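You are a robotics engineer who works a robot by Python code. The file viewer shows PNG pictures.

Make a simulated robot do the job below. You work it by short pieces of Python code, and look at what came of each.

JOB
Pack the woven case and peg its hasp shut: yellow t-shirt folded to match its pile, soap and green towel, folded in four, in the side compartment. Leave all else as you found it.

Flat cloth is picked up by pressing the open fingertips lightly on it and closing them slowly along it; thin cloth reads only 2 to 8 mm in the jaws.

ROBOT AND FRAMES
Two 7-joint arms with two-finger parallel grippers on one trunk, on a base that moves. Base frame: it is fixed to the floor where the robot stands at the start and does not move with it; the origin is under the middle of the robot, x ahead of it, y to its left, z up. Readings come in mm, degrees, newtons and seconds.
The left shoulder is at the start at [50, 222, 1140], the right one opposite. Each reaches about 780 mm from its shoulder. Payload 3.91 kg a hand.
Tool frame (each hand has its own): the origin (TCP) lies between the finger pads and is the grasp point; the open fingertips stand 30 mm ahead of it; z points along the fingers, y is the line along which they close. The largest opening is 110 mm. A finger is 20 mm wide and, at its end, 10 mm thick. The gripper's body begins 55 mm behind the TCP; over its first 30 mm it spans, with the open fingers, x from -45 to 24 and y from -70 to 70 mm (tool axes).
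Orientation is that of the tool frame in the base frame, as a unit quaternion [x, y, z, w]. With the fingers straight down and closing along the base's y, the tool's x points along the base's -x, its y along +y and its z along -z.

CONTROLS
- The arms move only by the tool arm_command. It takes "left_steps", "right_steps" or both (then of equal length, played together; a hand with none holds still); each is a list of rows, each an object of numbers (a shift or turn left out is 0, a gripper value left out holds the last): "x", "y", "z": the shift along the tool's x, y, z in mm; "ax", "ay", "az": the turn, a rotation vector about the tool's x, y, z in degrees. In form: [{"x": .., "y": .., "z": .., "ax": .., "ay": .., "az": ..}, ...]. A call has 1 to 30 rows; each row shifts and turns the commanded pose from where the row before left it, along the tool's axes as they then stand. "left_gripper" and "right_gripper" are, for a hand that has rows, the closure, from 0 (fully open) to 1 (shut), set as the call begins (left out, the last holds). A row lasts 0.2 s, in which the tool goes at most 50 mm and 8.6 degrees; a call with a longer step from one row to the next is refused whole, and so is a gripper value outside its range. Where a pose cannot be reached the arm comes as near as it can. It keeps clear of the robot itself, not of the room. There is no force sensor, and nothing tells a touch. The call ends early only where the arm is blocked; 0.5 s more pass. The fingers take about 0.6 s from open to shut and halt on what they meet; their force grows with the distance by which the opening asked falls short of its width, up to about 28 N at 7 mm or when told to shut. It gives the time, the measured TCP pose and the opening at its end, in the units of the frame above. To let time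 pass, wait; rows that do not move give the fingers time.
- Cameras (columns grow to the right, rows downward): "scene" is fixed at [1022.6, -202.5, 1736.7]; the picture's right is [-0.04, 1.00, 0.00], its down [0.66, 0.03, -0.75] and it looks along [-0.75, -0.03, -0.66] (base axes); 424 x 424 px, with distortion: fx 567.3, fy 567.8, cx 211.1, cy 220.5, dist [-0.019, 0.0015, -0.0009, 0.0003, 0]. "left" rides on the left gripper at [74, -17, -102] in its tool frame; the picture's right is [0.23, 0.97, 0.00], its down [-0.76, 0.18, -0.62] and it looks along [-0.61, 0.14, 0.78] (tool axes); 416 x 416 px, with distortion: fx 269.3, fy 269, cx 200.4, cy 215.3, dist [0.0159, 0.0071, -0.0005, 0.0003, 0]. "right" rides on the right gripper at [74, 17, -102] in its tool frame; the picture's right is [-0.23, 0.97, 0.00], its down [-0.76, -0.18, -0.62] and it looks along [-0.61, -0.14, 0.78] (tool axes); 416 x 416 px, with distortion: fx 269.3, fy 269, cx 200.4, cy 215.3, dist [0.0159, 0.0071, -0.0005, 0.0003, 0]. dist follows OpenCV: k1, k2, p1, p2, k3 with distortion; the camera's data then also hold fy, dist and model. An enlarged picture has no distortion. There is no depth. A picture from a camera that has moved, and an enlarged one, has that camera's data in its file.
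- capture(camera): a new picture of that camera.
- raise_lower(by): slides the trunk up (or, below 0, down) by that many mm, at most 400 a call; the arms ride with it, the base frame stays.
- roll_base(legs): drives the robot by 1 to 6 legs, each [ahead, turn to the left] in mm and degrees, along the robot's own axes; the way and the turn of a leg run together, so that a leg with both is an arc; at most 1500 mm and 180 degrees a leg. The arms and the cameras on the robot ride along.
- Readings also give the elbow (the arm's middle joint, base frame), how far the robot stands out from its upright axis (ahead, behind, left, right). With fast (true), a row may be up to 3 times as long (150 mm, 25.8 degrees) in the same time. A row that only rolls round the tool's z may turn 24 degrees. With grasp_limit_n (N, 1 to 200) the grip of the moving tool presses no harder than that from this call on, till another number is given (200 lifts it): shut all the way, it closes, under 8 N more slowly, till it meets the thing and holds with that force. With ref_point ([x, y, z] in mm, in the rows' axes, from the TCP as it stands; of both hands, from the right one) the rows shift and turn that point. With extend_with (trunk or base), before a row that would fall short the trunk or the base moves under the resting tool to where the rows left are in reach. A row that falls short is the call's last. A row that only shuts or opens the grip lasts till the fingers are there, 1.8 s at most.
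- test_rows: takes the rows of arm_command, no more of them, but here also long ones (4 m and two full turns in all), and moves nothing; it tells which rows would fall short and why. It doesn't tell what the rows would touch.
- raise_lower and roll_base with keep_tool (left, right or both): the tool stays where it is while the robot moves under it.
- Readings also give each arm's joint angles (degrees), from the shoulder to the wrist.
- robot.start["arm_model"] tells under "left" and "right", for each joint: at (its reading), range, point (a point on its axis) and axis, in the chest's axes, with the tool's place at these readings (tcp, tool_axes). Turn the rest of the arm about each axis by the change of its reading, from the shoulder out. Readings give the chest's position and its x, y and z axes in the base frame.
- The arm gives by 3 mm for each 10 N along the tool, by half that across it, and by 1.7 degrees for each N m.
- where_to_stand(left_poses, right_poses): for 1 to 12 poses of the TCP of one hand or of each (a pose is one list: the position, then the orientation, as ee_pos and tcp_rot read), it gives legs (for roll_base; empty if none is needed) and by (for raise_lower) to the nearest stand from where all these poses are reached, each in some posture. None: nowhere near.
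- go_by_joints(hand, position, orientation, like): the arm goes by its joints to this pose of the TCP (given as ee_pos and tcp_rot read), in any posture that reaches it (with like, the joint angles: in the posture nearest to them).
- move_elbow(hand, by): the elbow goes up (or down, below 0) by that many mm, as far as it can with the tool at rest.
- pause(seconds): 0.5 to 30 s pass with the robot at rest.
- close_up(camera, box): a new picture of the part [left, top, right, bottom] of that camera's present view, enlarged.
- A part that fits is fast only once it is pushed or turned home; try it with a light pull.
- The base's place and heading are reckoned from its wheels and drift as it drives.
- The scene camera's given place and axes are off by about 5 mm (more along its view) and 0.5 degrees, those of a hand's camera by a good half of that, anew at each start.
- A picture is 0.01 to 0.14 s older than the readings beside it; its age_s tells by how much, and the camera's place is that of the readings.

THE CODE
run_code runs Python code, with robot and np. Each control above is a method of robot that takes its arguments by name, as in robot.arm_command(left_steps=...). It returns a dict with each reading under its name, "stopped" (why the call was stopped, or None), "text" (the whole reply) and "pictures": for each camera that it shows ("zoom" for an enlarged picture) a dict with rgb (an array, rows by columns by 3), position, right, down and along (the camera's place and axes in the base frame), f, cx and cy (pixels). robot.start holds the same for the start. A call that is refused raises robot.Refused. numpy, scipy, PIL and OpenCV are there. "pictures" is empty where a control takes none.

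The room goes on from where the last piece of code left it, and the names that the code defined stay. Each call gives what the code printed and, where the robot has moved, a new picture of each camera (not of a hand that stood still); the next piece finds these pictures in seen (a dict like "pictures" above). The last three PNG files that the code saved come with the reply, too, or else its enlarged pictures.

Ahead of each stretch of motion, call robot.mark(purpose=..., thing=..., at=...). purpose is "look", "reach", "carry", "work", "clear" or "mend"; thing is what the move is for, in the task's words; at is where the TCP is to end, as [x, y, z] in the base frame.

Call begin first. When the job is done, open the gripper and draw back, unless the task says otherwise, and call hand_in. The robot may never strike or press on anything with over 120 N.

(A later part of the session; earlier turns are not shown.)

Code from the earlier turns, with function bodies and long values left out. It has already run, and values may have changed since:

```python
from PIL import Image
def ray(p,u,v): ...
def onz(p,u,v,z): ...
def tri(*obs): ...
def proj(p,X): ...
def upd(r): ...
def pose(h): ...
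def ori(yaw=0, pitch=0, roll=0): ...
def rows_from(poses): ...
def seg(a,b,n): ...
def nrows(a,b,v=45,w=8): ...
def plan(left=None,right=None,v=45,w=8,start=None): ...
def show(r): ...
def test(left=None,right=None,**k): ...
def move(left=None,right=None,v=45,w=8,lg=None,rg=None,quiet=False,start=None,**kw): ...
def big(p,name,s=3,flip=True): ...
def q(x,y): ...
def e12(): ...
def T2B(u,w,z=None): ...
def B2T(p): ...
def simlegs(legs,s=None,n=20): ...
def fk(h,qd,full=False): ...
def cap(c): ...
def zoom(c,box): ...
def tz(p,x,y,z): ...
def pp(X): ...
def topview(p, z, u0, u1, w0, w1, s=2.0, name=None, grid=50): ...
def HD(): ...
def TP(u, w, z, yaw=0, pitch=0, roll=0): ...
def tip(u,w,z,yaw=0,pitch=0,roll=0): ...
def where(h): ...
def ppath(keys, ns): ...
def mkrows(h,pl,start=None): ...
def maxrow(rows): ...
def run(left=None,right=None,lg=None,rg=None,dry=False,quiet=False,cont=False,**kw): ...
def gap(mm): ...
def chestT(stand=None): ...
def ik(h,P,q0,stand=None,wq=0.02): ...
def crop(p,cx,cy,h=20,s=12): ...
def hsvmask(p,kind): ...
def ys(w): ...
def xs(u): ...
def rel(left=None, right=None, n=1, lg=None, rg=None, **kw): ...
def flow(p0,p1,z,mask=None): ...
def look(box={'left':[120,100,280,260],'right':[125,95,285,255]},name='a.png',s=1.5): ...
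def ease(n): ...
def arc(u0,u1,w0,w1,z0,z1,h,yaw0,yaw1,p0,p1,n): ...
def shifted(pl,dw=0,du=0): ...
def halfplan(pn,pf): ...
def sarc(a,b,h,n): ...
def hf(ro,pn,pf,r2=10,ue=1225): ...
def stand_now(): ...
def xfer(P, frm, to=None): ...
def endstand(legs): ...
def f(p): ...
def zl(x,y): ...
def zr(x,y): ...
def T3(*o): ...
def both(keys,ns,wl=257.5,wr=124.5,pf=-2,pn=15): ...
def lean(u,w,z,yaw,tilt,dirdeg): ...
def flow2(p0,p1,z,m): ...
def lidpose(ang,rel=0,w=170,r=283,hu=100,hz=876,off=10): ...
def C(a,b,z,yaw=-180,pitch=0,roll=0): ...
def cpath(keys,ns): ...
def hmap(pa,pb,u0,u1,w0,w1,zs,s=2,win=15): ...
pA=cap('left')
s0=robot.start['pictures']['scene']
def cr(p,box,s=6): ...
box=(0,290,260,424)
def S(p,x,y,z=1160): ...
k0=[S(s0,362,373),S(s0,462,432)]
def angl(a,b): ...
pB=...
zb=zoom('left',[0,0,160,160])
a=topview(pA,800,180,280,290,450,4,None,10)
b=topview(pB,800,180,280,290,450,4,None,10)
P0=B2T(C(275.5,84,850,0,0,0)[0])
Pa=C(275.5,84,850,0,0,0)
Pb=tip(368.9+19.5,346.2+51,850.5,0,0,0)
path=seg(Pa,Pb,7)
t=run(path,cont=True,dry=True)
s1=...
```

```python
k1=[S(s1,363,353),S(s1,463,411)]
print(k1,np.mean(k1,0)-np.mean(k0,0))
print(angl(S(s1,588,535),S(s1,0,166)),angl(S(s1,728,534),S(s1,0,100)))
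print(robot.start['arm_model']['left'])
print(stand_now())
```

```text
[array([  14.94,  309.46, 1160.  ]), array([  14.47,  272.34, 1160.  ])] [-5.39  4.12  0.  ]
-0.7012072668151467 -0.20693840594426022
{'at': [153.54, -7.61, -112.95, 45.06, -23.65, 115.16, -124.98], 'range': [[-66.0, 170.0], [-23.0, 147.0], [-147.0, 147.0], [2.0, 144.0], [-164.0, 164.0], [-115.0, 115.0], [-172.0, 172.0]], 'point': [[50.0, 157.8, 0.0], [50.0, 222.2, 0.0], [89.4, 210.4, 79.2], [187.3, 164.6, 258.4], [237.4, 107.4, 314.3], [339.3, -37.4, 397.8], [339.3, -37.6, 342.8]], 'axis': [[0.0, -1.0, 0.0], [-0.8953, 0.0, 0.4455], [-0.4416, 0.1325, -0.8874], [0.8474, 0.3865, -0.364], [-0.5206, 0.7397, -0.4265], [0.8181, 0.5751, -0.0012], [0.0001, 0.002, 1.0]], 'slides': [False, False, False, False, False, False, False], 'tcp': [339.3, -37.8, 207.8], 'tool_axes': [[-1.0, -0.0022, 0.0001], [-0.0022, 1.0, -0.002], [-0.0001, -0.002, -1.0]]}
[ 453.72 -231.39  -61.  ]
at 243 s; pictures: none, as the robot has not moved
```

```python
CO=np.array([111.0,312.6]); CA=0.3
q=np.array([67.6, 88.1, -79.8, 92.3, -90.7, 78.1, -114.4])
def lp(ang,rel,w,yaw,r=280,hu=96,hz=876,off=10,pitch=0):
    p=lidpose(ang,rel,w,r,hu,hz,off); p[3]=yaw; p[4]=pitch; return p
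def chain(keys,ns,q0,verbose=True):
    qq=np.array(q0,float); worst=0; out=[]
    idx=set(np.cumsum(ns)-1)
    for i,p in enumerate(ppath(keys,ns)):
        qq,e,el=ik('left',tip(*p),qq); worst=max(worst,e)
        if i in idx and verbose: print('  ',np.round(p).astype(int),'err',round(e,1),'J',np.round(qq).astype(int),'elb',np.round(el).astype(int))
    return worst,qq
for w,yaw0,yaw in [(170,0,0),(340,0,0),(372,-360,-180),(200,-360,-180)]:
    print('w',w,'yaw',yaw)
    keys=[[387,394,850,yaw0,0,0],[387,394,920,yaw0,0,0],[200,w,1130,yaw,0,-30],lp(101,-45,w,yaw,r=320),lp(101,-45,w,yaw),lp(80,-15,w,yaw),lp(60,0,w,yaw),lp(30,0,w,yaw),lp(3,10,w,yaw)]
    print(chain(keys,[2,10,4,1,3,3,3,3],q)[0])
big(cap('right'),'r.png',2)
```

```text
w 170 yaw 0
   [387 394 920   0   0   0] err 0.0 J [  73   90  -73   95  -90   90 -114] elb [ 643  260 1140]
   [ 200  170 1130    0    0  -30] err 0.0 J [ 92  64 -53 120 -83  97 -62] elb [ 518  287 1158]
   [  25  170 1188    0    0  -34] err 0.0 J [101  33 -61  81 -97  94 -72] elb [ 370  242 1201]
   [  33  170 1149    0    0  -34] err 0.0 J [ 96  38 -62  89 -98  90 -69] elb [ 385  254 1177]
   [ 135  170 1153    0    0  -25] err 0.0 J [ 99  48 -59 101 -87 103 -64] elb [ 438  273 1184]
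   [ 227  170 1123    0    0  -30] err 0.0 J [ 93  71 -53 124 -80  95 -62] elb [ 551  285 1158]
   [ 333  170 1025    0    0  -60] err 25.7 J [ 119  136 -106  144  -70   56 -117] elb [ 774  100 1037]
   [375 170 901   0   0 -77] err 26.8 J [ 106  147 -137  136  -52   30 -172] elb [ 802   30 1062]
26.758146744376866
w 340 yaw 0
   [387 394 920   0   0   0] err 0.0 J [  73   90  -73   95  -90   90 -114] elb [ 643  260 1140]
   [ 200  340 1130    0    0  -30] err 0.0 J [ 92  69 -58  89 -85  95 -97] elb [ 541  286 1156]
   [  25  340 1188    0    0  -34] err 0.0 J [ 105   33  -63   43  -97   91 -107] elb [ 370  237 1218]
   [  33  340 1149    0    0  -34] err 0.0 J [  99   39  -63   55  -96   88 -103] elb [ 392  256 1188]
   [ 135  340 1153    0    0  -25] err 0.0 J [101  52 -63  70 -92 101 -99] elb [ 455  277 1186]
   [ 227  340 1123    0    0  -30] err 0.0 J [ 93  75 -59  93 -82  94 -98] elb [ 571  282 1155]
   [ 333  340 1025    0    0  -60] err 0.0 J [  99  118  -96  114  -52   46 -139] elb [ 755  168 1119]
   [375 340 901   0   0 -77] err 0.0 J [ 138  142 -132  100  -52   57 -172] elb [735  91 964]
0.015248705633997358
w 372 yaw -180
   [ 387  394  920 -360    0    0] err 0.0 J [  73   90  -73   95  -90   90 -114] elb [ 643  260 1140]
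   [ 200  372 1130 -180    0  -30] err 0.0 J [ 94  67 -60  81 -86  95  77] elb [ 534  286 1160]
   [  25  372 1188 -180    0  -34] err 0.0 J [109  27 -65  26 -96  90  62] elb [ 353  219 1236]
   [  33  372 1149 -180    0  -34] err 0.0 J [102  36 -64  43 -95  87  68] elb [ 380  248 1199]
   [ 135  372 1153 -180    0  -25] err 0.0 J [103  50 -65  61 -92 100  74] elb [ 448  275 1194]
   [ 227  372 1123 -180    0  -30] err 0.0 J [ 95  73 -62  86 -83  94  76] elb [ 564  283 1158]
   [ 333  372 1025 -180    0  -60] err 0.0 J [ 98 114 -96 106 -48  48  36] elb [ 743  184 1124]
   [ 375  372  901 -180    0  -77] err 0.0 J [ 129  129 -137   93  -31   51   -5] elb [ 745  139 1019]
0.024626796840904613
w 200 yaw -180
   [ 387  394  920 -360    0    0] err 0.0 J [  73   90  -73   95  -90   90 -114] elb [ 643  260 1140]
   [ 200  200 1130 -180    0  -30] err 0.0 J [ 96  68 -59 116 -82  94 111] elb [ 537  286 1164]
   [  25  200 1188 -180    0  -34] err 0.0 J [104  36 -66  77 -94  91 103] elb [ 383  247 1209]
   [  33  200 1149 -180    0  -34] err 0.0 J [ 99  40 -67  85 -95  87 106] elb [ 399  259 1187]
   [ 135  200 1153 -180    0  -25] err 0.0 J [103  51 -65  97 -85 100 110] elb [ 455  276 1192]
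   [ 227  200 1123 -180    0  -30] err 0.0 J [ 97  74 -60 120 -79  92 110] elb [ 569  282 1162]
   [ 333  200 1025 -180    0  -60] err 5.6 J [ 108  134 -100  144  -71   45   63] elb [ 787  102 1079]
   [ 375  200  901 -180    0  -77] err 0.0 J [ 107  147 -138  128  -33   34  -14] elb [ 799   31 1053]
5.565228804246131
at 243 s; pictures: r.png
```

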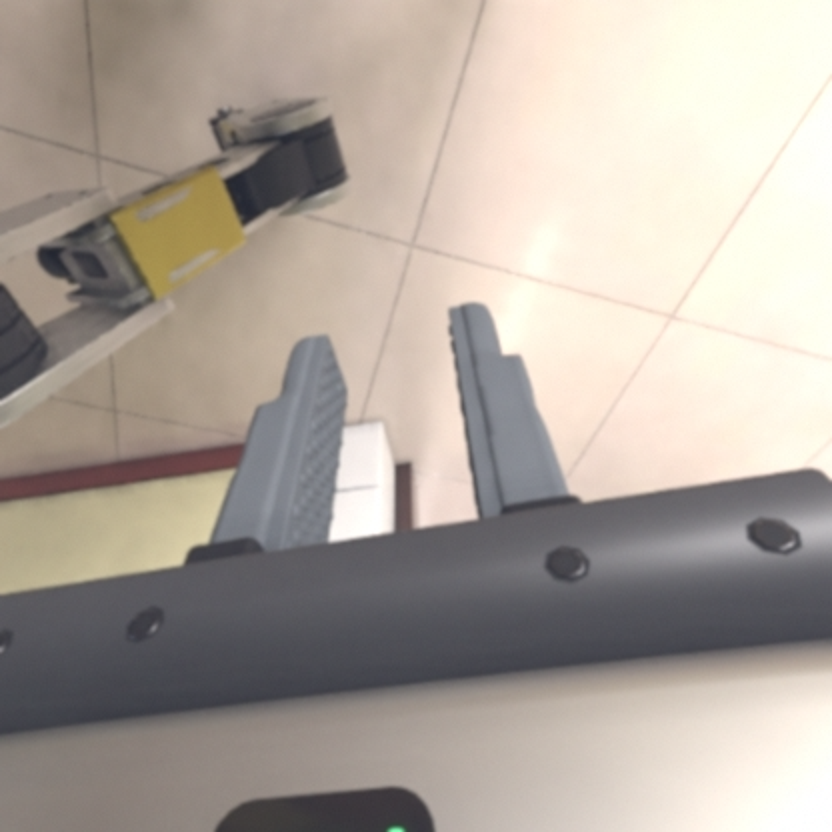

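```python
LID=dict(hu=96.,hz=876.,L=295.,T=24.)
def lpt(th,r,n):
    a=np.radians(th); return np.array([LID['hu']+r*np.cos(a)-n*np.sin(a),LID['hz']+r*np.sin(a)+n*np.cos(a)])
def de(roll):
    a=np.radians(roll); return np.array([np.sin(a),-np.cos(a)]),np.array([-np.cos(a),-np.sin(a)])
G=52
def fork_rear(th,roll,s=14,cl=0,w=345):
    d,e=de(roll); c=lpt(th,LID['L'],LID['T'])+s*d-(G/2-cl)*e; return [c[0],w,c[1],0,0,roll]
def fork_front(th,roll,s=18,w=345):
    d,e=de(roll); c=lpt(th,LID['L'],0)+s*d+(G/2)*e; return [c[0],w,c[1],0,0,roll]
app=[[387,394,850,0,0,0],[387,394,905,0,0,0],[300,375,1060,0,0,-15],[190,352,1150,0,0,-25],[110,345,1178,0,0,-28]]
arc=[fork_rear(101,-28,-22,3),fork_rear(101,-28,14,3),fork_rear(92,-27),fork_rear(83,-27),fork_front(68,-29,24),fork_front(56,-34,20),fork_front(44,-42),fork_front(32,-50),fork_front(20,-56),fork_front(10,-58),fork_front(4,-58,15)]
for a in arc: print(np.round(a,1))
print(chain(app+arc,[2,4,3,2,2,1]+[2]*9,q)[0])
t=run(ppath(app+arc,[1,2,2,1,1,1]+[1]*9),cont=True,dry=True)
```

```text
[  46.8  345.  1169.6    0.     0.   -28. ]
[  29.9  345.  1137.8    0.     0.   -28. ]
[  78.5  345.  1145.7    0.     0.   -27. ]
[ 124.9  345.  1147.4    0.     0.   -27. ]
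[ 172.1  345.  1141.1    0.     0.   -29. ]
[ 228.2  345.  1118.5    0.     0.   -34. ]
[ 276.8  345.  1084.9    0.     0.   -42. ]
[ 315.7  345.  1040.7    0.     0.   -50. ]
[343.7 345.  988.4   0.    0.  -56. ]
[357.5 345.  939.7   0.    0.  -58. ]
[363.8 345.  910.7   0.    0.  -58. ]
   [387 394 905   0   0   0] err 0.0 J [  72   90  -75   95  -90   87 -114] elb [ 642  260 1139]
   [ 300  375 1060    0    0  -15] err 0.0 J [  87   80  -61   91  -85  102 -106] elb [ 597  277 1146]
   [ 190  352 1150    0    0  -25] err 0.0 J [  98   61  -58   78  -89  104 -100] elb [ 501  285 1172]
   [ 110  345 1178    0    0  -28] err 0.0 J [ 103   46  -60   62  -95  101 -102] elb [ 430  269 1198]
   [  47  345 1170    0    0  -28] err 0.0 J [ 104   33  -63   44  -98   96 -107] elb [ 373  240 1214]
   [  30  345 1138    0    0  -28] err 0.0 J [ 101   33  -64   44  -99   92 -107] elb [ 367  240 1198]
   [  79  345 1146    0    0  -27] err 0.0 J [ 100   42  -62   58  -96   97 -103] elb [ 409  263 1189]
   [ 125  345 1147    0    0  -27] err 0.0 J [ 101   52  -65   70  -91   97 -100] elb [ 457  278 1185]
   [ 172  345 1141    0    0  -29] err 0.0 J [ 98  62 -62  81 -87  96 -98] elb [ 509  286 1170]
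   [ 228  345 1119    0    0  -34] err 0.0 J [ 92  78 -61  95 -80  87 -99] elb [ 590  278 1152]
   [ 277  345 1085    0    0  -42] err 0.0 J [  88   97  -67  106  -71   70 -108] elb [ 675  242 1149]
   [ 316  345 1041    0    0  -50] err 0.0 J [  89  110  -81  112  -61   53 -124] elb [ 730  198 1146]
   [344 345 988   0   0 -56] err 0.0 J [  94  118  -98  113  -52   44 -143] elb [ 755  170 1129]
   [357 345 940   0   0 -58] err 0.0 J [  99  120 -111  111  -47   40 -156] elb [ 759  161 1112]
   [364 345 911   0   0 -58] err 0.0 J [ 102  120 -118  109  -45   38 -162] elb [ 759  161 1104]
0.00566717831036081
{'left': (17, (np.float64(87.3), np.float64(8.0)))}
every row is in reach
at 243 s; pictures: scene
```

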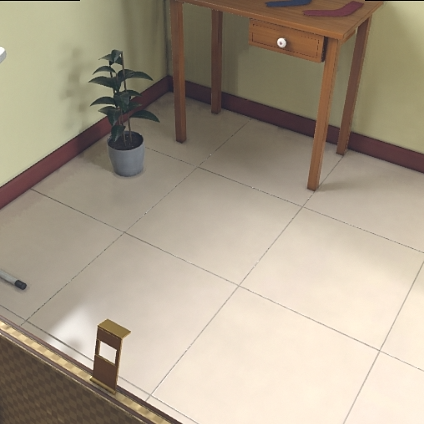

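```python
robot.mark(purpose='clear',thing='woven case wall',at=[float(x) for x in tip(387,394,905,0,0,0)[0]])
r=run([[387.5,395,850.5,0,0,0]],cont=True,lg=gap(G),quiet=True)
robot.mark(purpose='reach',thing='lid of the woven case',at=[float(x) for x in tip(*arc[1])[0]])
r=run(ppath([[387.5,395,850.5,0,0,0]]+app[1:3],[2,4]),cont=True)
pC=cap('left'); big(pC,'l.png',2)
```

```text
t 245.7 stopped None
  left [873.4, -563.0, 1090.6] [0.856, 0.501, -0.066, -0.112] open 52.4 J [91.2, 80.3, -65.5, 90.4, -85.0, 101.4, -106.8] elb [1175.3, -615.9, 1150.1]
  right [1044.5, -15.2, 998.4] [-0.701, 0.713, 0.001, 0.0] open 31.5 J [139.5, 24.4, -122.8, 137.4, -60.6, 55.3, 0.5] elb [1064.3, 225.5, 1342.2]
  base [1299.3, -105.0, 179.4] chest [1297.9, -106.9, 1140.4] out [467.0, 293.0, 566.0, 399.0]
  tips [ 301.84  377.18 1061.61] [ 187.71 -183.72  968.4 ]
at 246 s; pictures: scene, left, l.png
```

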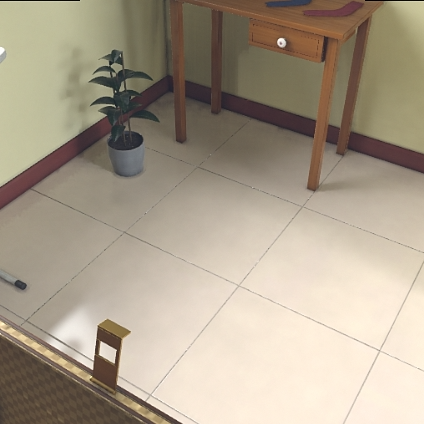

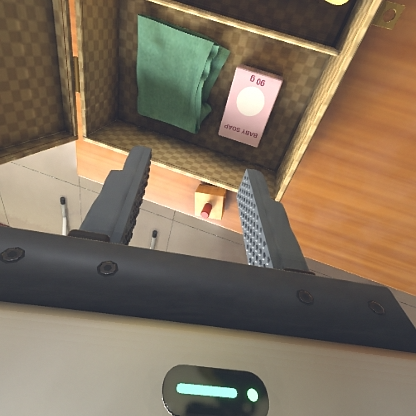

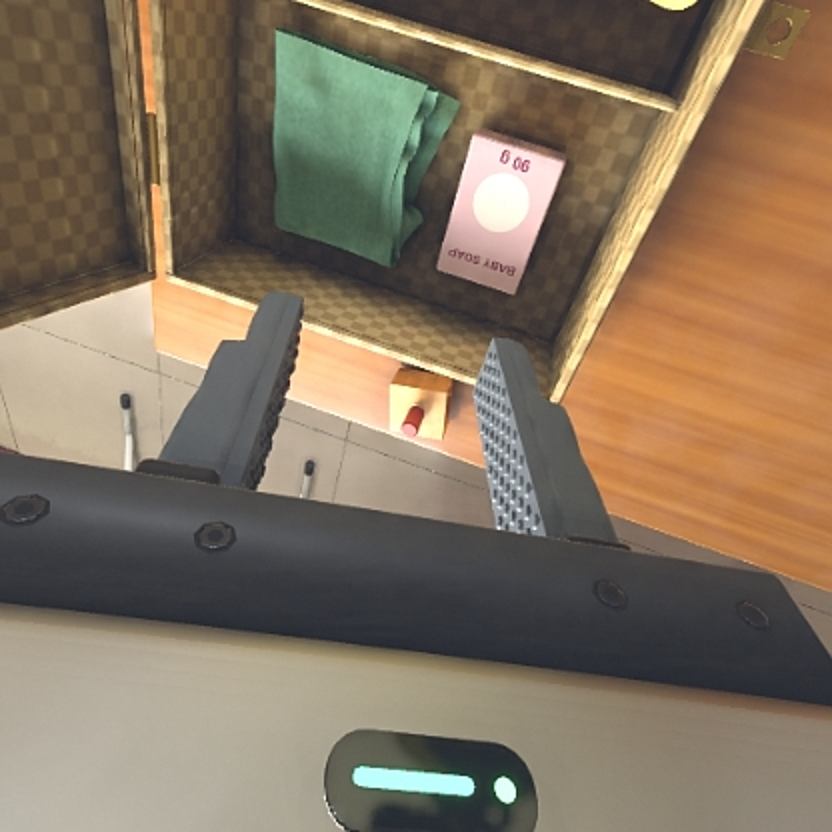

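```python
zP1=zoom('left',[175,165,245,235]); big(zP1,'a.png',2)
zS1=zoom('left',[346,0,416,70]); big(zS1,'b.png',2)
topview(pC,795,80,420,260,500,2.5,'tv.png',20);
```

```text
at 246 s; pictures: a.png, b.png, tv.png
```

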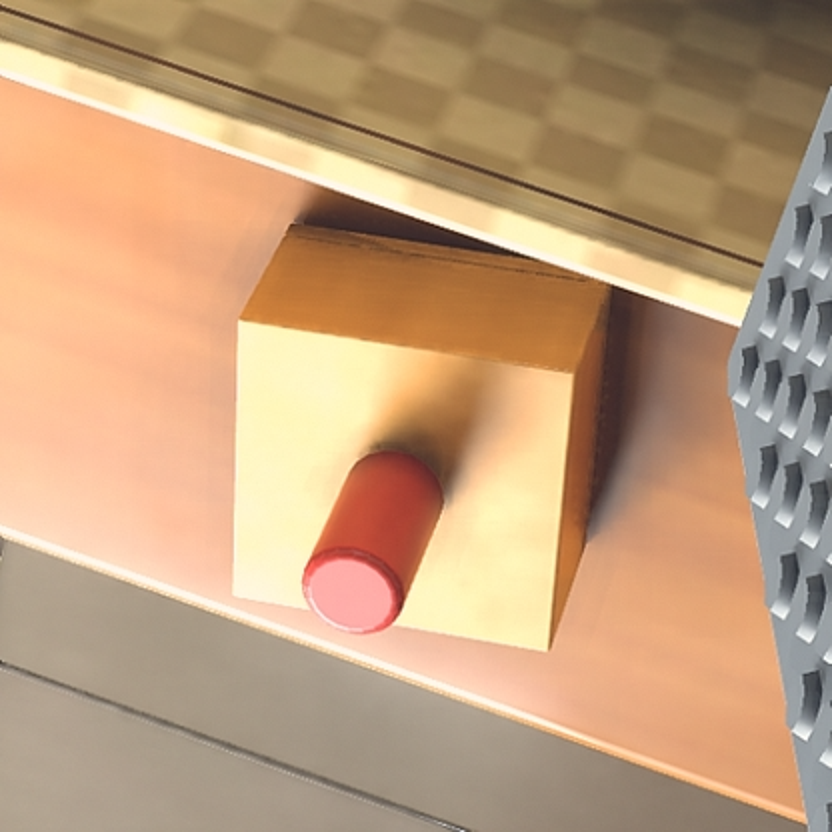

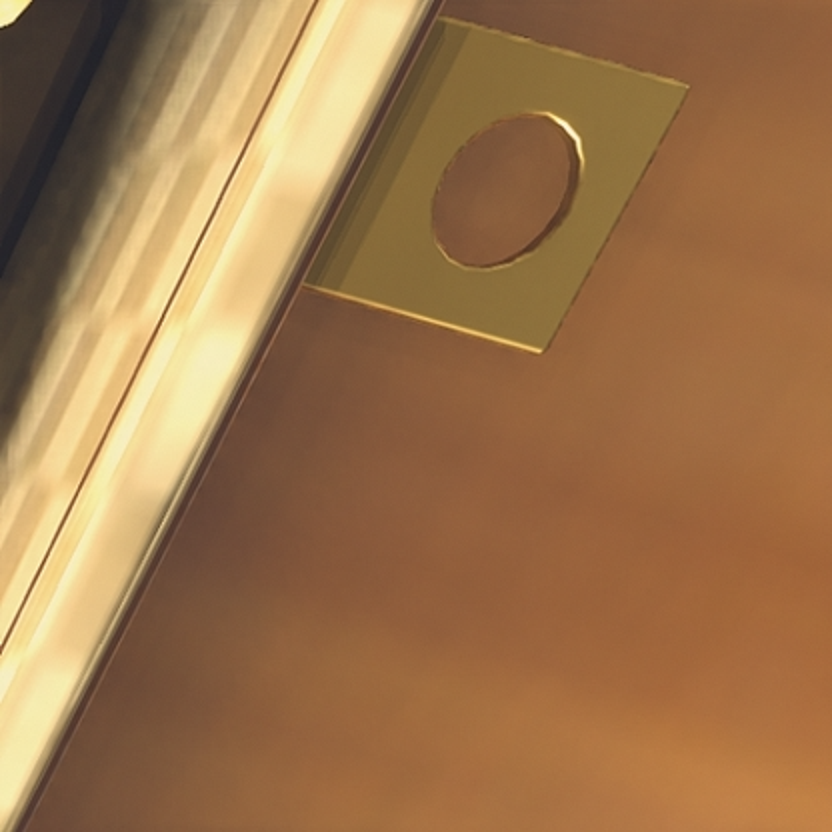

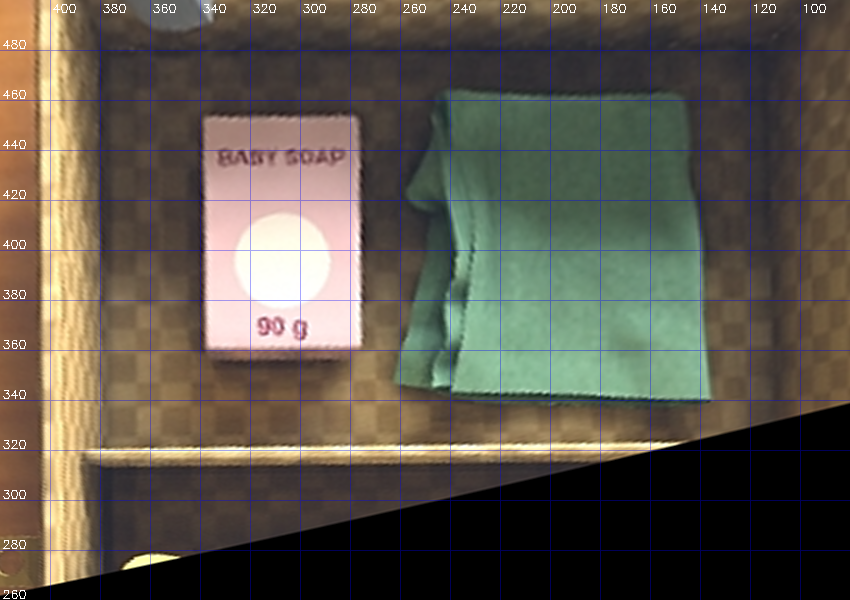

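```python
def Z(p,x,y,z,s=2): return B2T(onz(p,x/s-.25,y/s-.25,z)).round(1)
b0=Z(zP1,293,225,779.5); print('block corner',b0)
for z in (800,805,810,815): print(z,Z(zP1,239,320,z),Z(zP1,573,373,z),Z(zP1,550,651,z),Z(zP1,233,597,z))
for z in (830,840,845,850,855): print(z,Z(zP1,353,590,z),np.linalg.norm(Z(zP1,303,582,z)-Z(zP1,403,598,z)))
print('staple',Z(zS1,507,190,841),Z(zS1,688,86,841),Z(zS1,543,351,841),Z(zS1,433,200,841),Z(zS1,584,170,841))
r=run(ppath(app[2:],[3,2]),cont=True)
pD=cap('left'); big(pD,'l.png',2)
```

```text
block corner [268.9 556.2 779.5]
800 [267.4 562.1 800. ] [316.2 551.6 800. ] [327.  600.2 800. ] [277.9 611.1 800. ]
805 [268.1 558.8 805. ] [316.2 548.5 805. ] [326.9 596.5 805. ] [278.4 607.2 805. ]
810 [268.7 555.5 810. ] [316.3 545.3 810. ] [326.8 592.7 810. ] [278.9 603.3 810. ]
815 [269.4 552.2 815. ] [316.3 542.2 815. ] [326.7 588.9 815. ] [279.4 599.4 815. ]
830 [297.2 579.2 830. ] 14.675830470538967
840 [297.8 571.6 840. ] 14.26359001093342
845 [298.1 567.8 845. ] 14.068759717899772
850 [298.4 564.  850. ] 13.851353724455965
855 [298.6 560.2 855. ] 13.656500283747654
staple [405.6 278.8 841. ] [414.  270.1 841. ] [414.2 287.5 841. ] [400.8 280.6 841. ] [410.1 276.4 841. ]
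t 247.2 stopped None
  left [726.7, -444.6, 1203.7] [0.838, 0.491, -0.118, -0.209] open 52.4 J [103.7, 46.2, -62.2, 60.9, -93.4, 100.5, -102.0] elb [1034.0, -527.0, 1198.3]
  right [1044.5, -15.2, 998.4] [-0.701, 0.713, 0.001, 0.0] open 31.5 J [139.6, 24.4, -122.8, 137.4, -60.6, 55.3, 0.5] elb [1064.3, 225.5, 1342.2]
  base [1299.3, -105.0, 179.4] chest [1297.9, -106.9, 1140.3] out [611.0, 293.0, 494.0, 399.0]
  tips [ 109.57  346.49 1177.15] [ 187.71 -183.72  968.4 ]
at 247 s; pictures: scene, left, l.png
```

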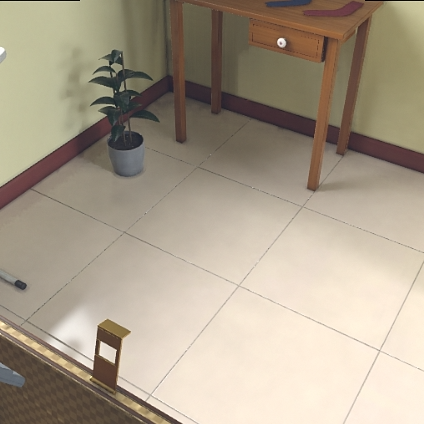

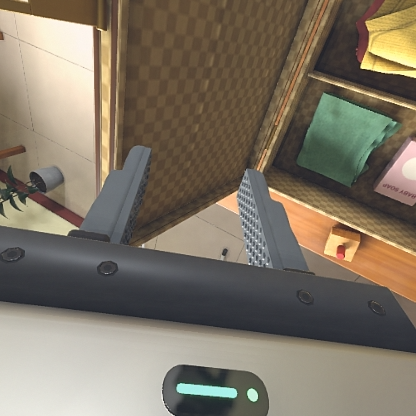

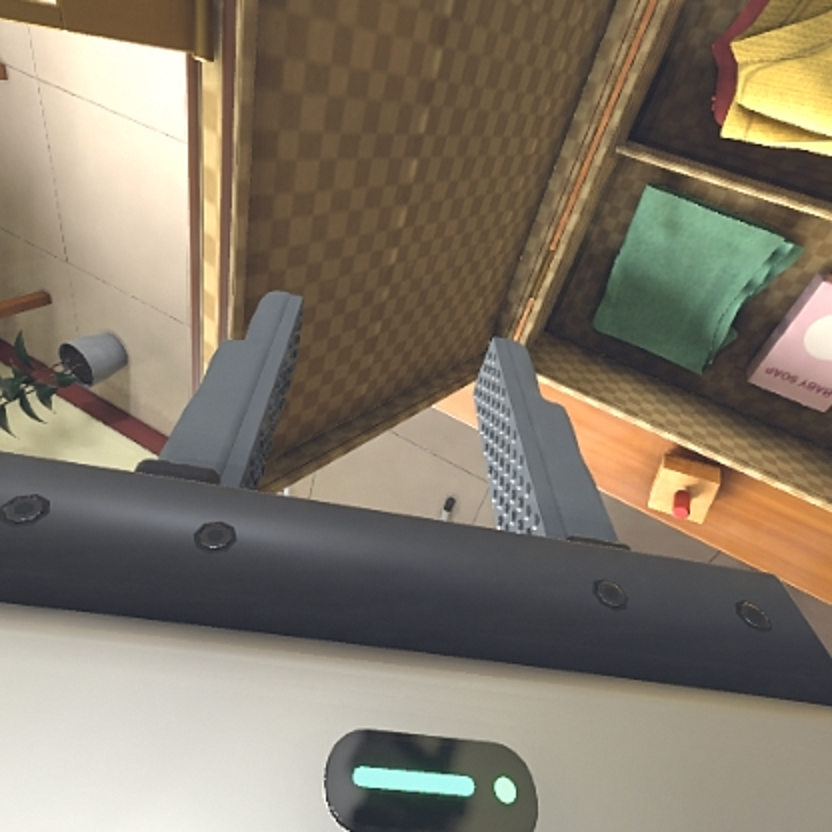

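```python
zP2=zoom('left',[305,208,375,278]); big(zP2,'b.png',2)
zL=zoom('left',[50,0,170,120]); big(zL,'a.png',2)
zSc=zoom('scene',[0,290,134,424]); big(zSc,'c.png',2)
print(proj(cap('scene'),T2B(109.57-26*0.883,346.49,1177.15+26*0.469)))
```

```text
[[ 16.99 395.24]]
at 247 s; pictures: b.png, a.png, c.png
```

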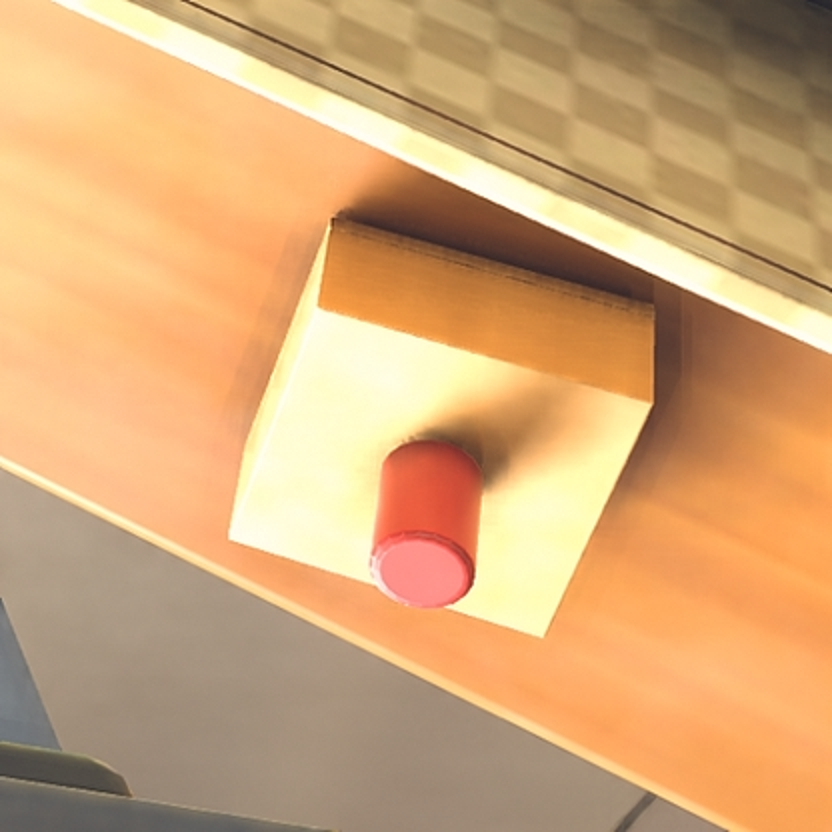

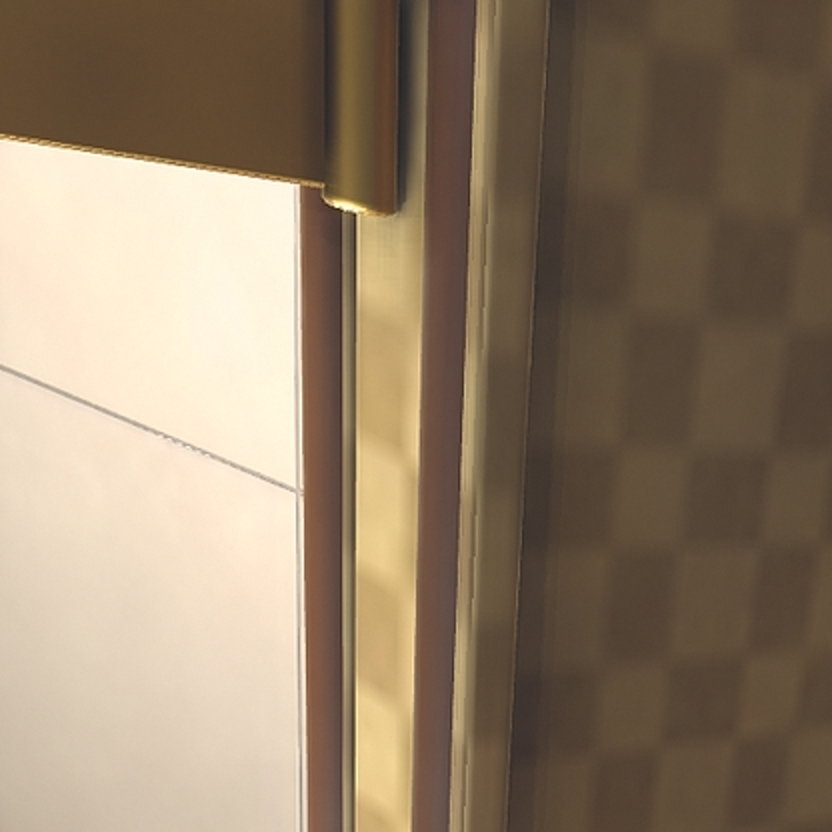

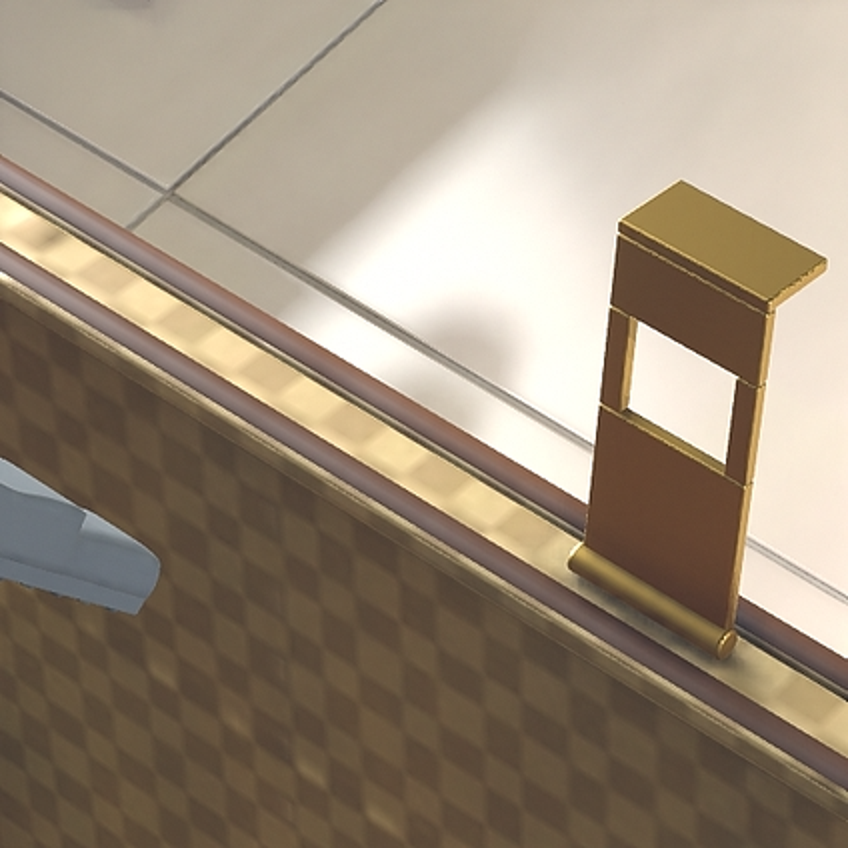

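```python
def px(x,y): return (x/2-.25,y/2-.25)
ft=np.array([109.57-26*0.883,346.49-8,1177.15+26*0.469])
obs=Z(zSc,135,613,ft[2]); print('tip',ft,obs); drift=ft-obs
zc=dict(zSc); zc['position']=np.array(zSc['position'])+(T2B(*ft)-T2B(*obs))
kn,e=T3((zc,*px(578,557)),(zL,*px(360,203))); print('knuckle far end',kn,e)
print('near end',Z(zc,727,643,kn[2]))
for z in (kn[2]-8,kn[2]-4,kn[2]):
    print(z,'outer',Z(zL,300,500,z),'inner',Z(zL,462,500,z),'| scene outer',Z(zc,300,345,z),'inner',Z(zc,300,458,z))
print('peg top',T3((zP1,*px(353,590)),(zP2,*px(422,570))))
for a,b in [((239,320),(319,308)),((573,373),(653,404)),((550,651),(544,637)),((233,597),(229,539)),((293,225),(333,218))]:
    print(T3((zP1,*px(*a)),(zP2,*px(*b))))
```

```text
tip [  86.61  338.49 1189.34] [  76.9  350.3 1189.3]
knuckle far end [  23.1  298.5 1158.6] [1.4 1.4]
near end [  23.6  261.9 1158.6]
1150.6 outer [   7.2  327.5 1150.6] inner [  26.9  321.5 1150.6] | scene outer [  12.6  381.1 1150.6] inner [  32.1  362.1 1150.6]
1154.6 outer [  11.1  326.1 1154.6] inner [  30.3  320.2 1154.6] | scene outer [  14.3  378.4 1154.6] inner [  33.8  359.5 1154.6]
1158.6 outer [  15.   324.6 1158.6] inner [  33.7  319.  1158.6] | scene outer [  16.1  375.6 1158.6] inner [  35.4  356.9 1158.6]
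peg top (array([297.5, 576.1, 834.7]), array([0.4, 0.4]))
(array([268.4, 557.3, 807.6]), array([0.2, 0.2]))
(array([316.3, 546.1, 809.1]), array([0.2, 0.2]))
(array([327. , 594.9, 807.6]), array([0.3, 0.3]))
(array([278.7, 605.7, 807.3]), array([0.3, 0.3]))
(array([268.6, 557.9, 777.1]), array([0.2, 0.2]))
at 247 s; pictures: none, as the robot has not moved
```

```python
LID.update(hu=101.5,hz=877.,L=288.7,T=21.)
print(lpt(103.8,288.7,0),lpt(103.8,288.7,21))
W=350
arc=[fork_rear(103.8,-28,-24,5,W),fork_rear(103.8,-28,15,4,W),fork_rear(93,-27,15,0,W),fork_rear(83,-27,15,0,W),fork_front(68,-29,24,W),fork_front(56,-34,20,W),fork_front(44,-42,19,W),fork_front(32,-50,18,W),fork_front(20,-56,18,W),fork_front(11,-58,17,W),fork_front(4,-58,15,W)]
for a in arc: print(np.round(a,1))
path=ppath([app[-1]]+arc[:2],[2,2])
t=run(path,cont=True,dry=True)
if 'every row' in t['text']:
    r=run(path,cont=True)
    pE=cap('left'); big(pE,'l.png',2); big(zoom('scene',[0,270,154,424]),'c.png',2)
```

```text
[  32.64 1157.37] [  12.24 1152.36]
[  42.1  350.  1163.7    0.     0.   -28. ]
[  24.6  350.  1128.8    0.     0.   -28. ]
[  81.8  350.  1139.     0.     0.   -27. ]
[ 132.2  350.  1140.9    0.     0.   -27. ]
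[ 175.3  350.  1136.3    0.     0.   -29. ]
[ 230.2  350.  1114.3    0.     0.   -34. ]
[ 277.1  350.  1080.8    0.     0.   -42. ]
[ 315.8  350.  1038.3    0.     0.   -50. ]
[343.3 350.  987.2   0.    0.  -56. ]
[356.7 350.  945.1   0.    0.  -58. ]
[363.  350.  911.2   0.    0.  -58. ]
{'left': (4, (np.float64(34.8), np.float64(0.0)))}
every row is in reach
t 249.0 stopped None
  left [649.5, -408.1, 1155.6] [0.837, 0.491, -0.119, -0.21] open 52.4 J [101.5, 31.4, -65.3, 39.7, -97.6, 90.9, -109.8] elb [987.3, -459.4, 1199.3]
  right [1044.5, -15.2, 998.4] [-0.701, 0.713, 0.001, 0.0] open 31.5 J [139.5, 24.4, -122.8, 137.4, -60.6, 55.3, 0.5] elb [1063.7, 228.5, 1340.3]
  base [1299.3, -105.0, 179.4] chest [1297.9, -106.8, 1140.4] out [689.0, 293.0, 429.0, 399.0]
  tips [  24.33  352.91 1129.1 ] [ 187.71 -183.72  968.4 ]
at 249 s; pictures: scene, left, l.png, c.png
```

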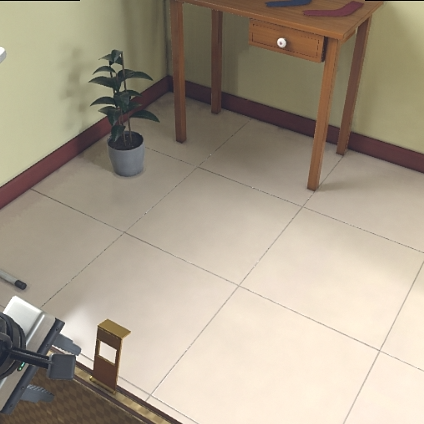

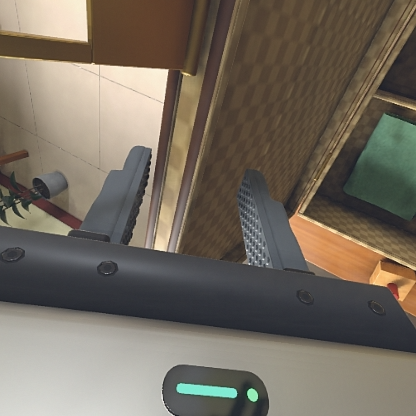

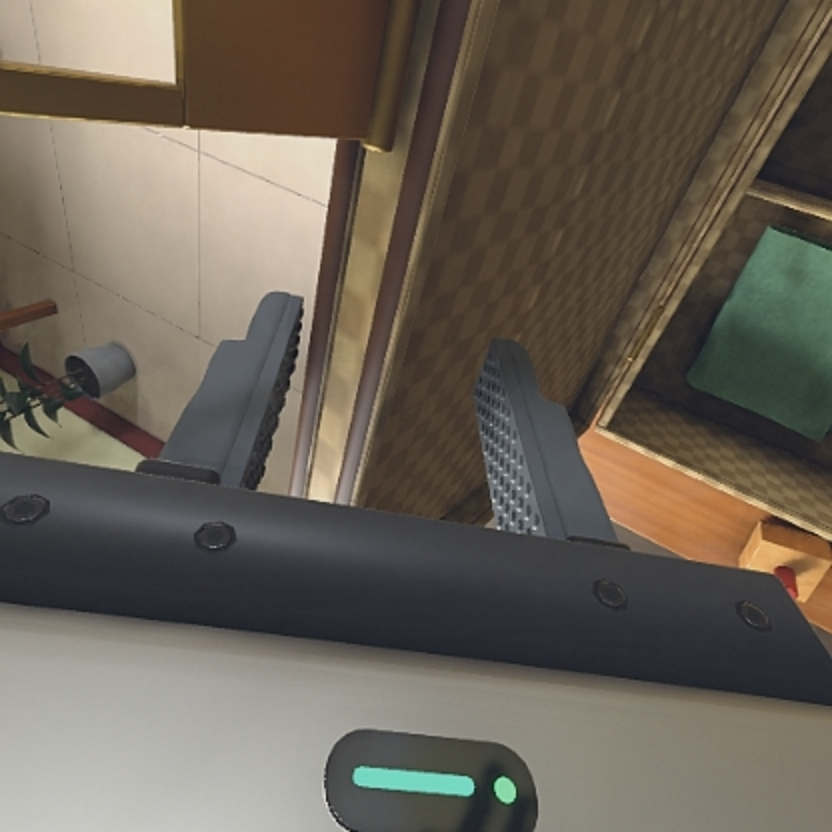

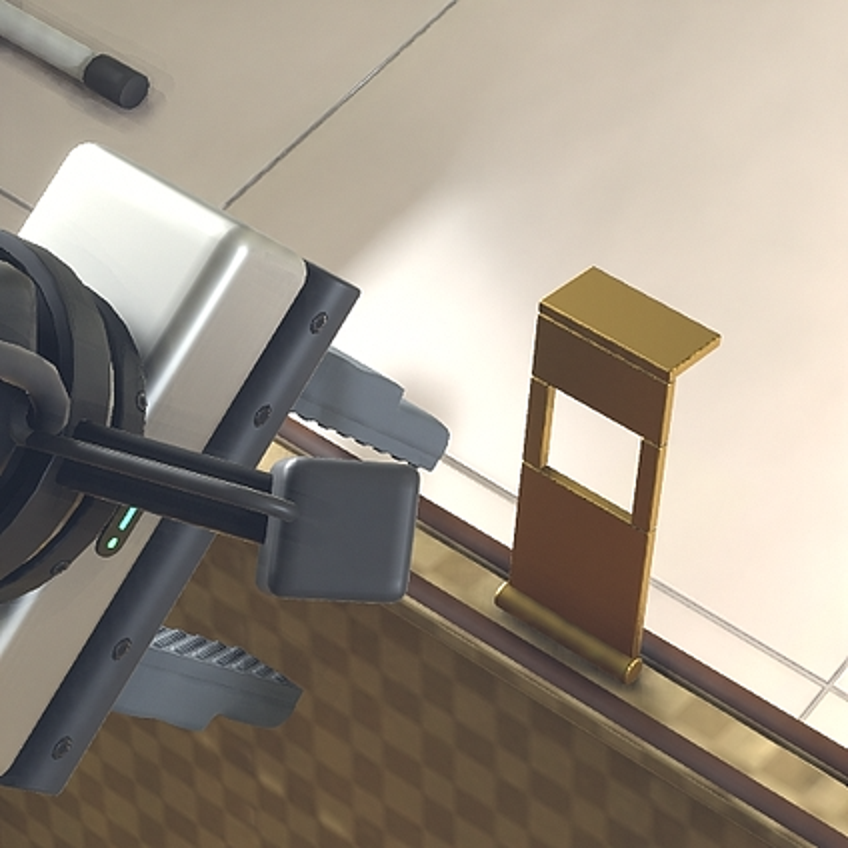

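```python
kn2,e=T3((zL,*px(360,203)),(pE,*px(377,146))); print(kn2,e)
if np.linalg.norm(kn2-kn)<6:
    path=ppath(arc[1:9],[4,3,3,3,3,3,3])
    t=run(path,cont=True,dry=True)
    if 'every row' in t['text']:
        robot.mark(purpose='work',thing='lid of the woven case: close it',at=[float(x) for x in tip(*arc[-1])[0]])
        r=run(path,cont=True)
        pF=cap('left'); big(pF,'l.png',2)
```

```text
[  19.8  299.5 1156.4] [0.5 0.5]
{'left': (22, (np.float64(20.6), np.float64(2.7)))}
every row is in reach
t 254.0 stopped None
  left [939.3, -568.9, 1003.6] [0.764, 0.445, -0.235, -0.404] open 52.4 J [85.8, 116.8, -93.0, 111.3, -46.2, 41.9, -147.2] elb [1358.2, -604.1, 1145.8]
  right [1044.4, -15.2, 998.4] [-0.701, 0.713, 0.001, 0.0] open 31.5 J [139.6, 24.5, -122.7, 137.4, -60.5, 55.4, 0.5] elb [1063.5, 226.9, 1343.2]
  base [1299.3, -105.0, 179.4] chest [1297.8, -106.9, 1139.9] out [398.0, 293.0, 602.0, 399.0]
  tips [345.  349.7 986.7] [ 187.62 -183.67  968.4 ]
at 254 s; pictures: scene, left, l.png
```

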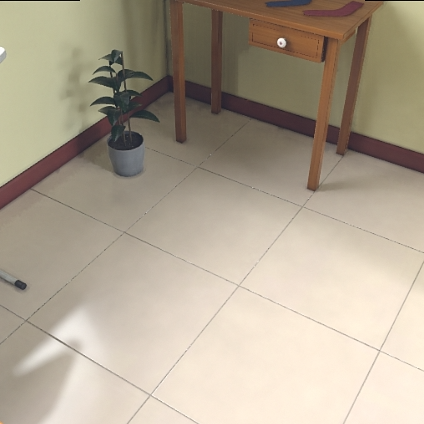

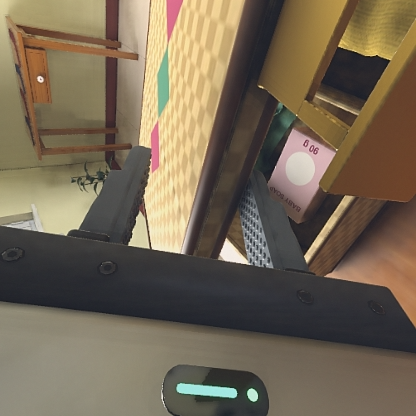

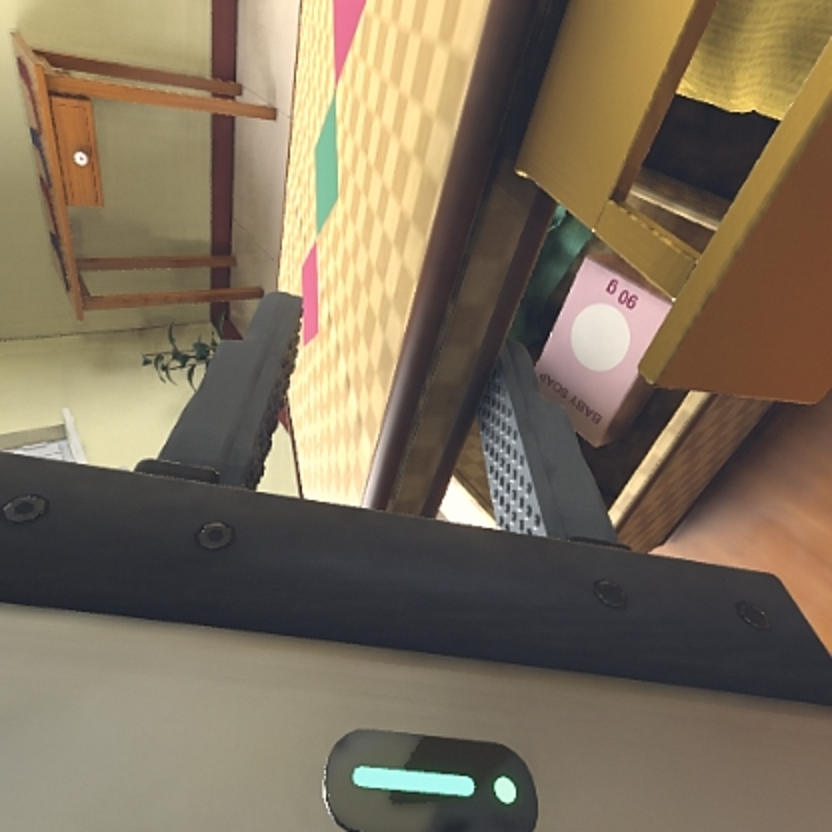

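```python
def onw(p,x,y,w,s=2):
    o,rr=ray(p,x/s-.5+.5/s,y/s-.5+.5/s); a=B2T(o); b=B2T(o+rr*100); return (a+(b-a)*(w-a[1])/(b[1]-a[1])).round(1)
print('cam',B2T(pF['position']))
print('knuckle',onw(pF,521,172,298.5),'window start',onw(pF,600,222,297.5),'plate end',onw(pF,652,384,297.5),'lip end',onw(pF,818,402,297.5))
print('model knuckle',lpt(20,291.7,10.5),'K0',lpt(20,288.7,0))
print(proj(pF,[T2B(lpt(20,288.7,n)[0],w,lpt(20,288.7,n)[1]) for n in (0,21) for w in (320,350,400)])*2)
d,e=de(-56); print('lower tip',np.array([345,986.7])-26.2*e)
zz=zoom('left',[180,110,320,250]); big(zz,'a.png',2)
```

```text
cam [ 444.37  276.51 1075.3 ]
knuckle [359.5 298.5 979.6] window start [389.1 297.5 989.7] plate end [ 426.7  297.5 1029.4] lip end [ 434.8  297.5 1011.8]
model knuckle [372.02 986.63] K0 [372.79 975.74]
[[536.65 293.12]
 [492.54 398.56]
 [440.2  524.06]
 [452.19 283.07]
 [417.46 395.28]
 [376.81 526.68]]
lower tip [359.65 964.98]
at 254 s; pictures: a.png
```

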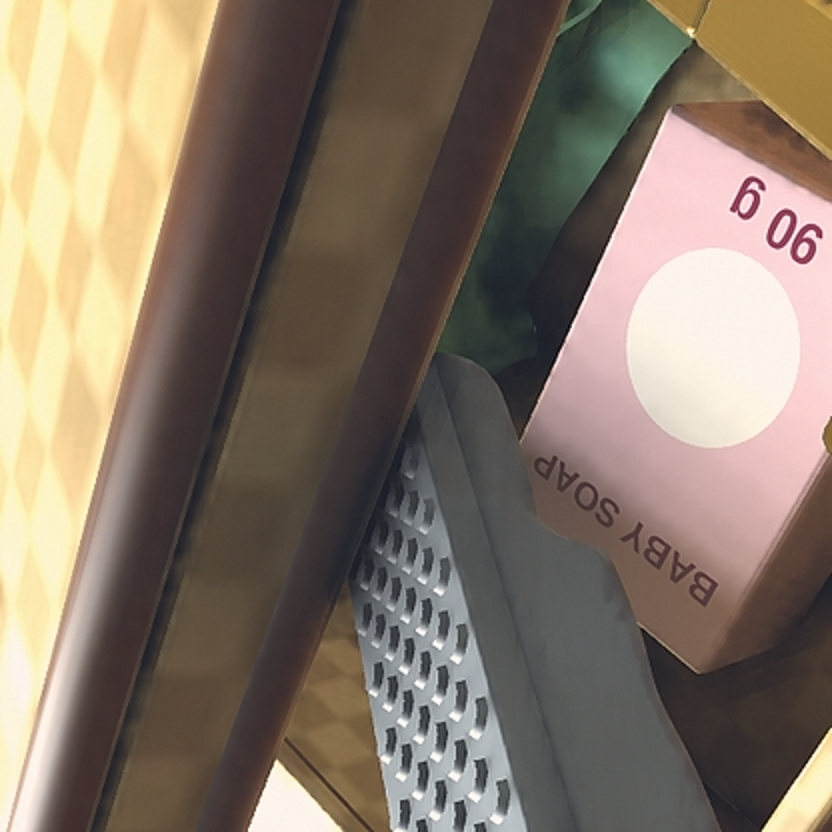

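```python
Pp,Po=pose('left')
def tool_plane(p,x,y,axis,val,s=2):
    o,rr=ray(p,x/s-.5+.5/s,y/s-.5+.5/s); o=Po.inv().apply(o-Pp); rr=Po.inv().apply(rr)
    return (o+rr*(val-o[axis])/rr[axis]).round(1)
for pt in [(568,0),(500,180),(437,350),(350,580),(250,825),(437,352),(530,830),(352,585),(395,830)]:
    print(pt,tool_plane(zz,*pt,1,26.2))
print('tip corners',proj(zz,[Pp+Po.apply([x,26.2,zt]) for x in (10,-10) for zt in (30,20,10)])*2)
```

```text
(568, 0) [42.2 26.2 27.3]
(500, 180) [27.3 26.2 26.5]
(437, 350) [11.5 26.2 25.2]
(350, 580) [-13.7  26.2  23.7]
(250, 825) [-49.2  26.2  24.1]
(437, 352) [11.4 26.2 25. ]
(530, 830) [  5.3  26.2 -28.2]
(352, 585) [-13.5  26.2  22.6]
(395, 830) [-14.   26.2 -10. ]
tip corners [[422.73 338.5 ]
 [439.61 393.84]
 [458.49 455.72]
 [354.17 512.83]
 [366.18 572.72]
 [379.5  639.1 ]]
at 254 s; pictures: none, as the robot has not moved
```

```python
bx=(220,150,290,230)
Image.fromarray(np.hstack([cr(pE,bx,8),cr(pF,bx,8)])).save('a.png')
for pt in [(493,338),(475,388),(514,530),(485,525)]:
    print(pt,tool_plane(pF,*pt,1,26.2))
```

```text
(493, 338) [ 4.9 26.2 37.1]
(475, 388) [-12.2  26.2  36. ]
(514, 530) [ -6.9  26.2 -25.6]
(485, 525) [-20.9  26.2 -12.1]
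at 254 s; pictures: a.png
```

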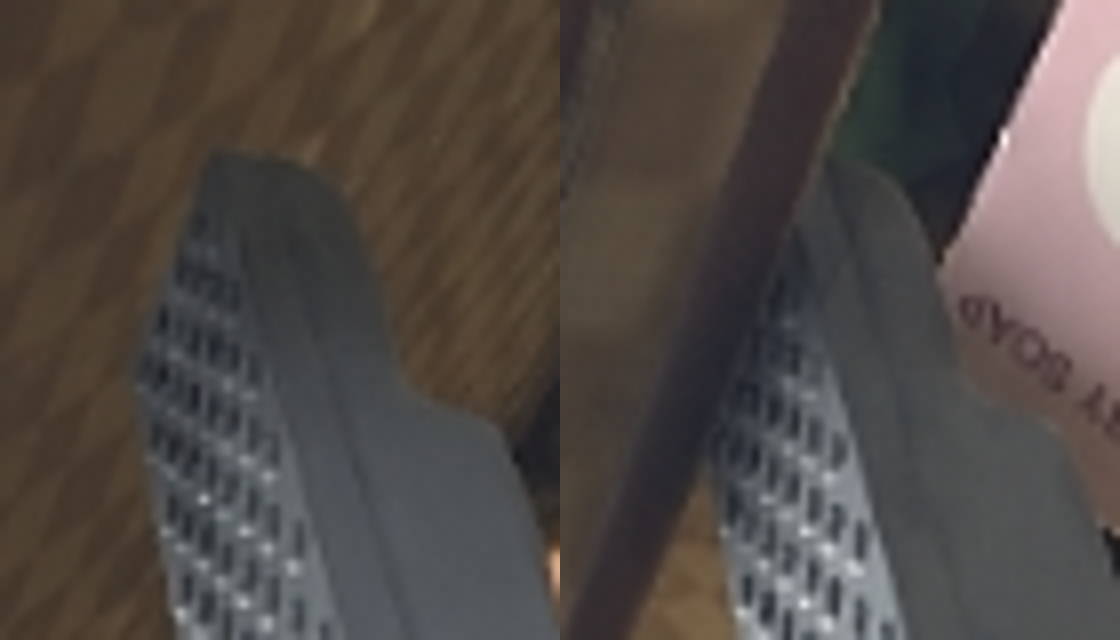

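```python
def Apose(Au,Az,roll=-58,w=350):
    d,e=de(roll); c=np.array([Au,Az])+26.2*e; return [c[0],w,c[1],0,0,roll]
kk=[arc[8],fork_front(11,-58,21,W),fork_front(5.5,-58,20,W),Apose(375,886.5),Apose(381,886),Apose(386,884),Apose(391,879),Apose(402,878),Apose(425,892)]
for a in kk: print(np.round(a,1))
path=ppath(kk,[2,2,1,1,1,1,1,1])
t=run(path,cont=True,dry=True)
if 'every row' in t['text']:
    r=run(path,cont=True)
    pG=cap('left'); big(pG,'l.png',2)
```

```text
[343.3 350.  987.2   0.    0.  -56. ]
[353.3 350.  943.    0.    0.  -58. ]
[358.1 350.  916.1   0.    0.  -58. ]
[361.1 350.  908.7   0.    0.  -58. ]
[367.1 350.  908.2   0.    0.  -58. ]
[372.1 350.  906.2   0.    0.  -58. ]
[377.1 350.  901.2   0.    0.  -58. ]
[388.1 350.  900.2   0.    0.  -58. ]
[411.1 350.  914.2   0.    0.  -58. ]
{'left': (10, (np.float64(26.9), np.float64(1.0)))}
every row is in reach
t 256.5 stopped None
  left [997.0, -602.3, 930.1] [0.756, 0.44, -0.244, -0.418] open 51.9 J [102.0, 126.5, -114.8, 105.5, -43.6, 47.3, -166.6] elb [1396.8, -578.5, 1098.8]
  right [1044.4, -15.2, 998.3] [-0.701, 0.713, 0.001, 0.0] open 31.5 J [139.5, 24.4, -122.8, 137.4, -60.6, 55.3, 0.5] elb [1063.3, 228.6, 1344.1]
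  base [1299.3, -105.0, 179.4] chest [1297.8, -106.9, 1140.4] out [338.0, 293.0, 635.0, 399.0]
  tips [411.04 350.27 914.16] [ 187.62 -183.67  968.3 ]
at 256 s; pictures: scene, left, l.png
```

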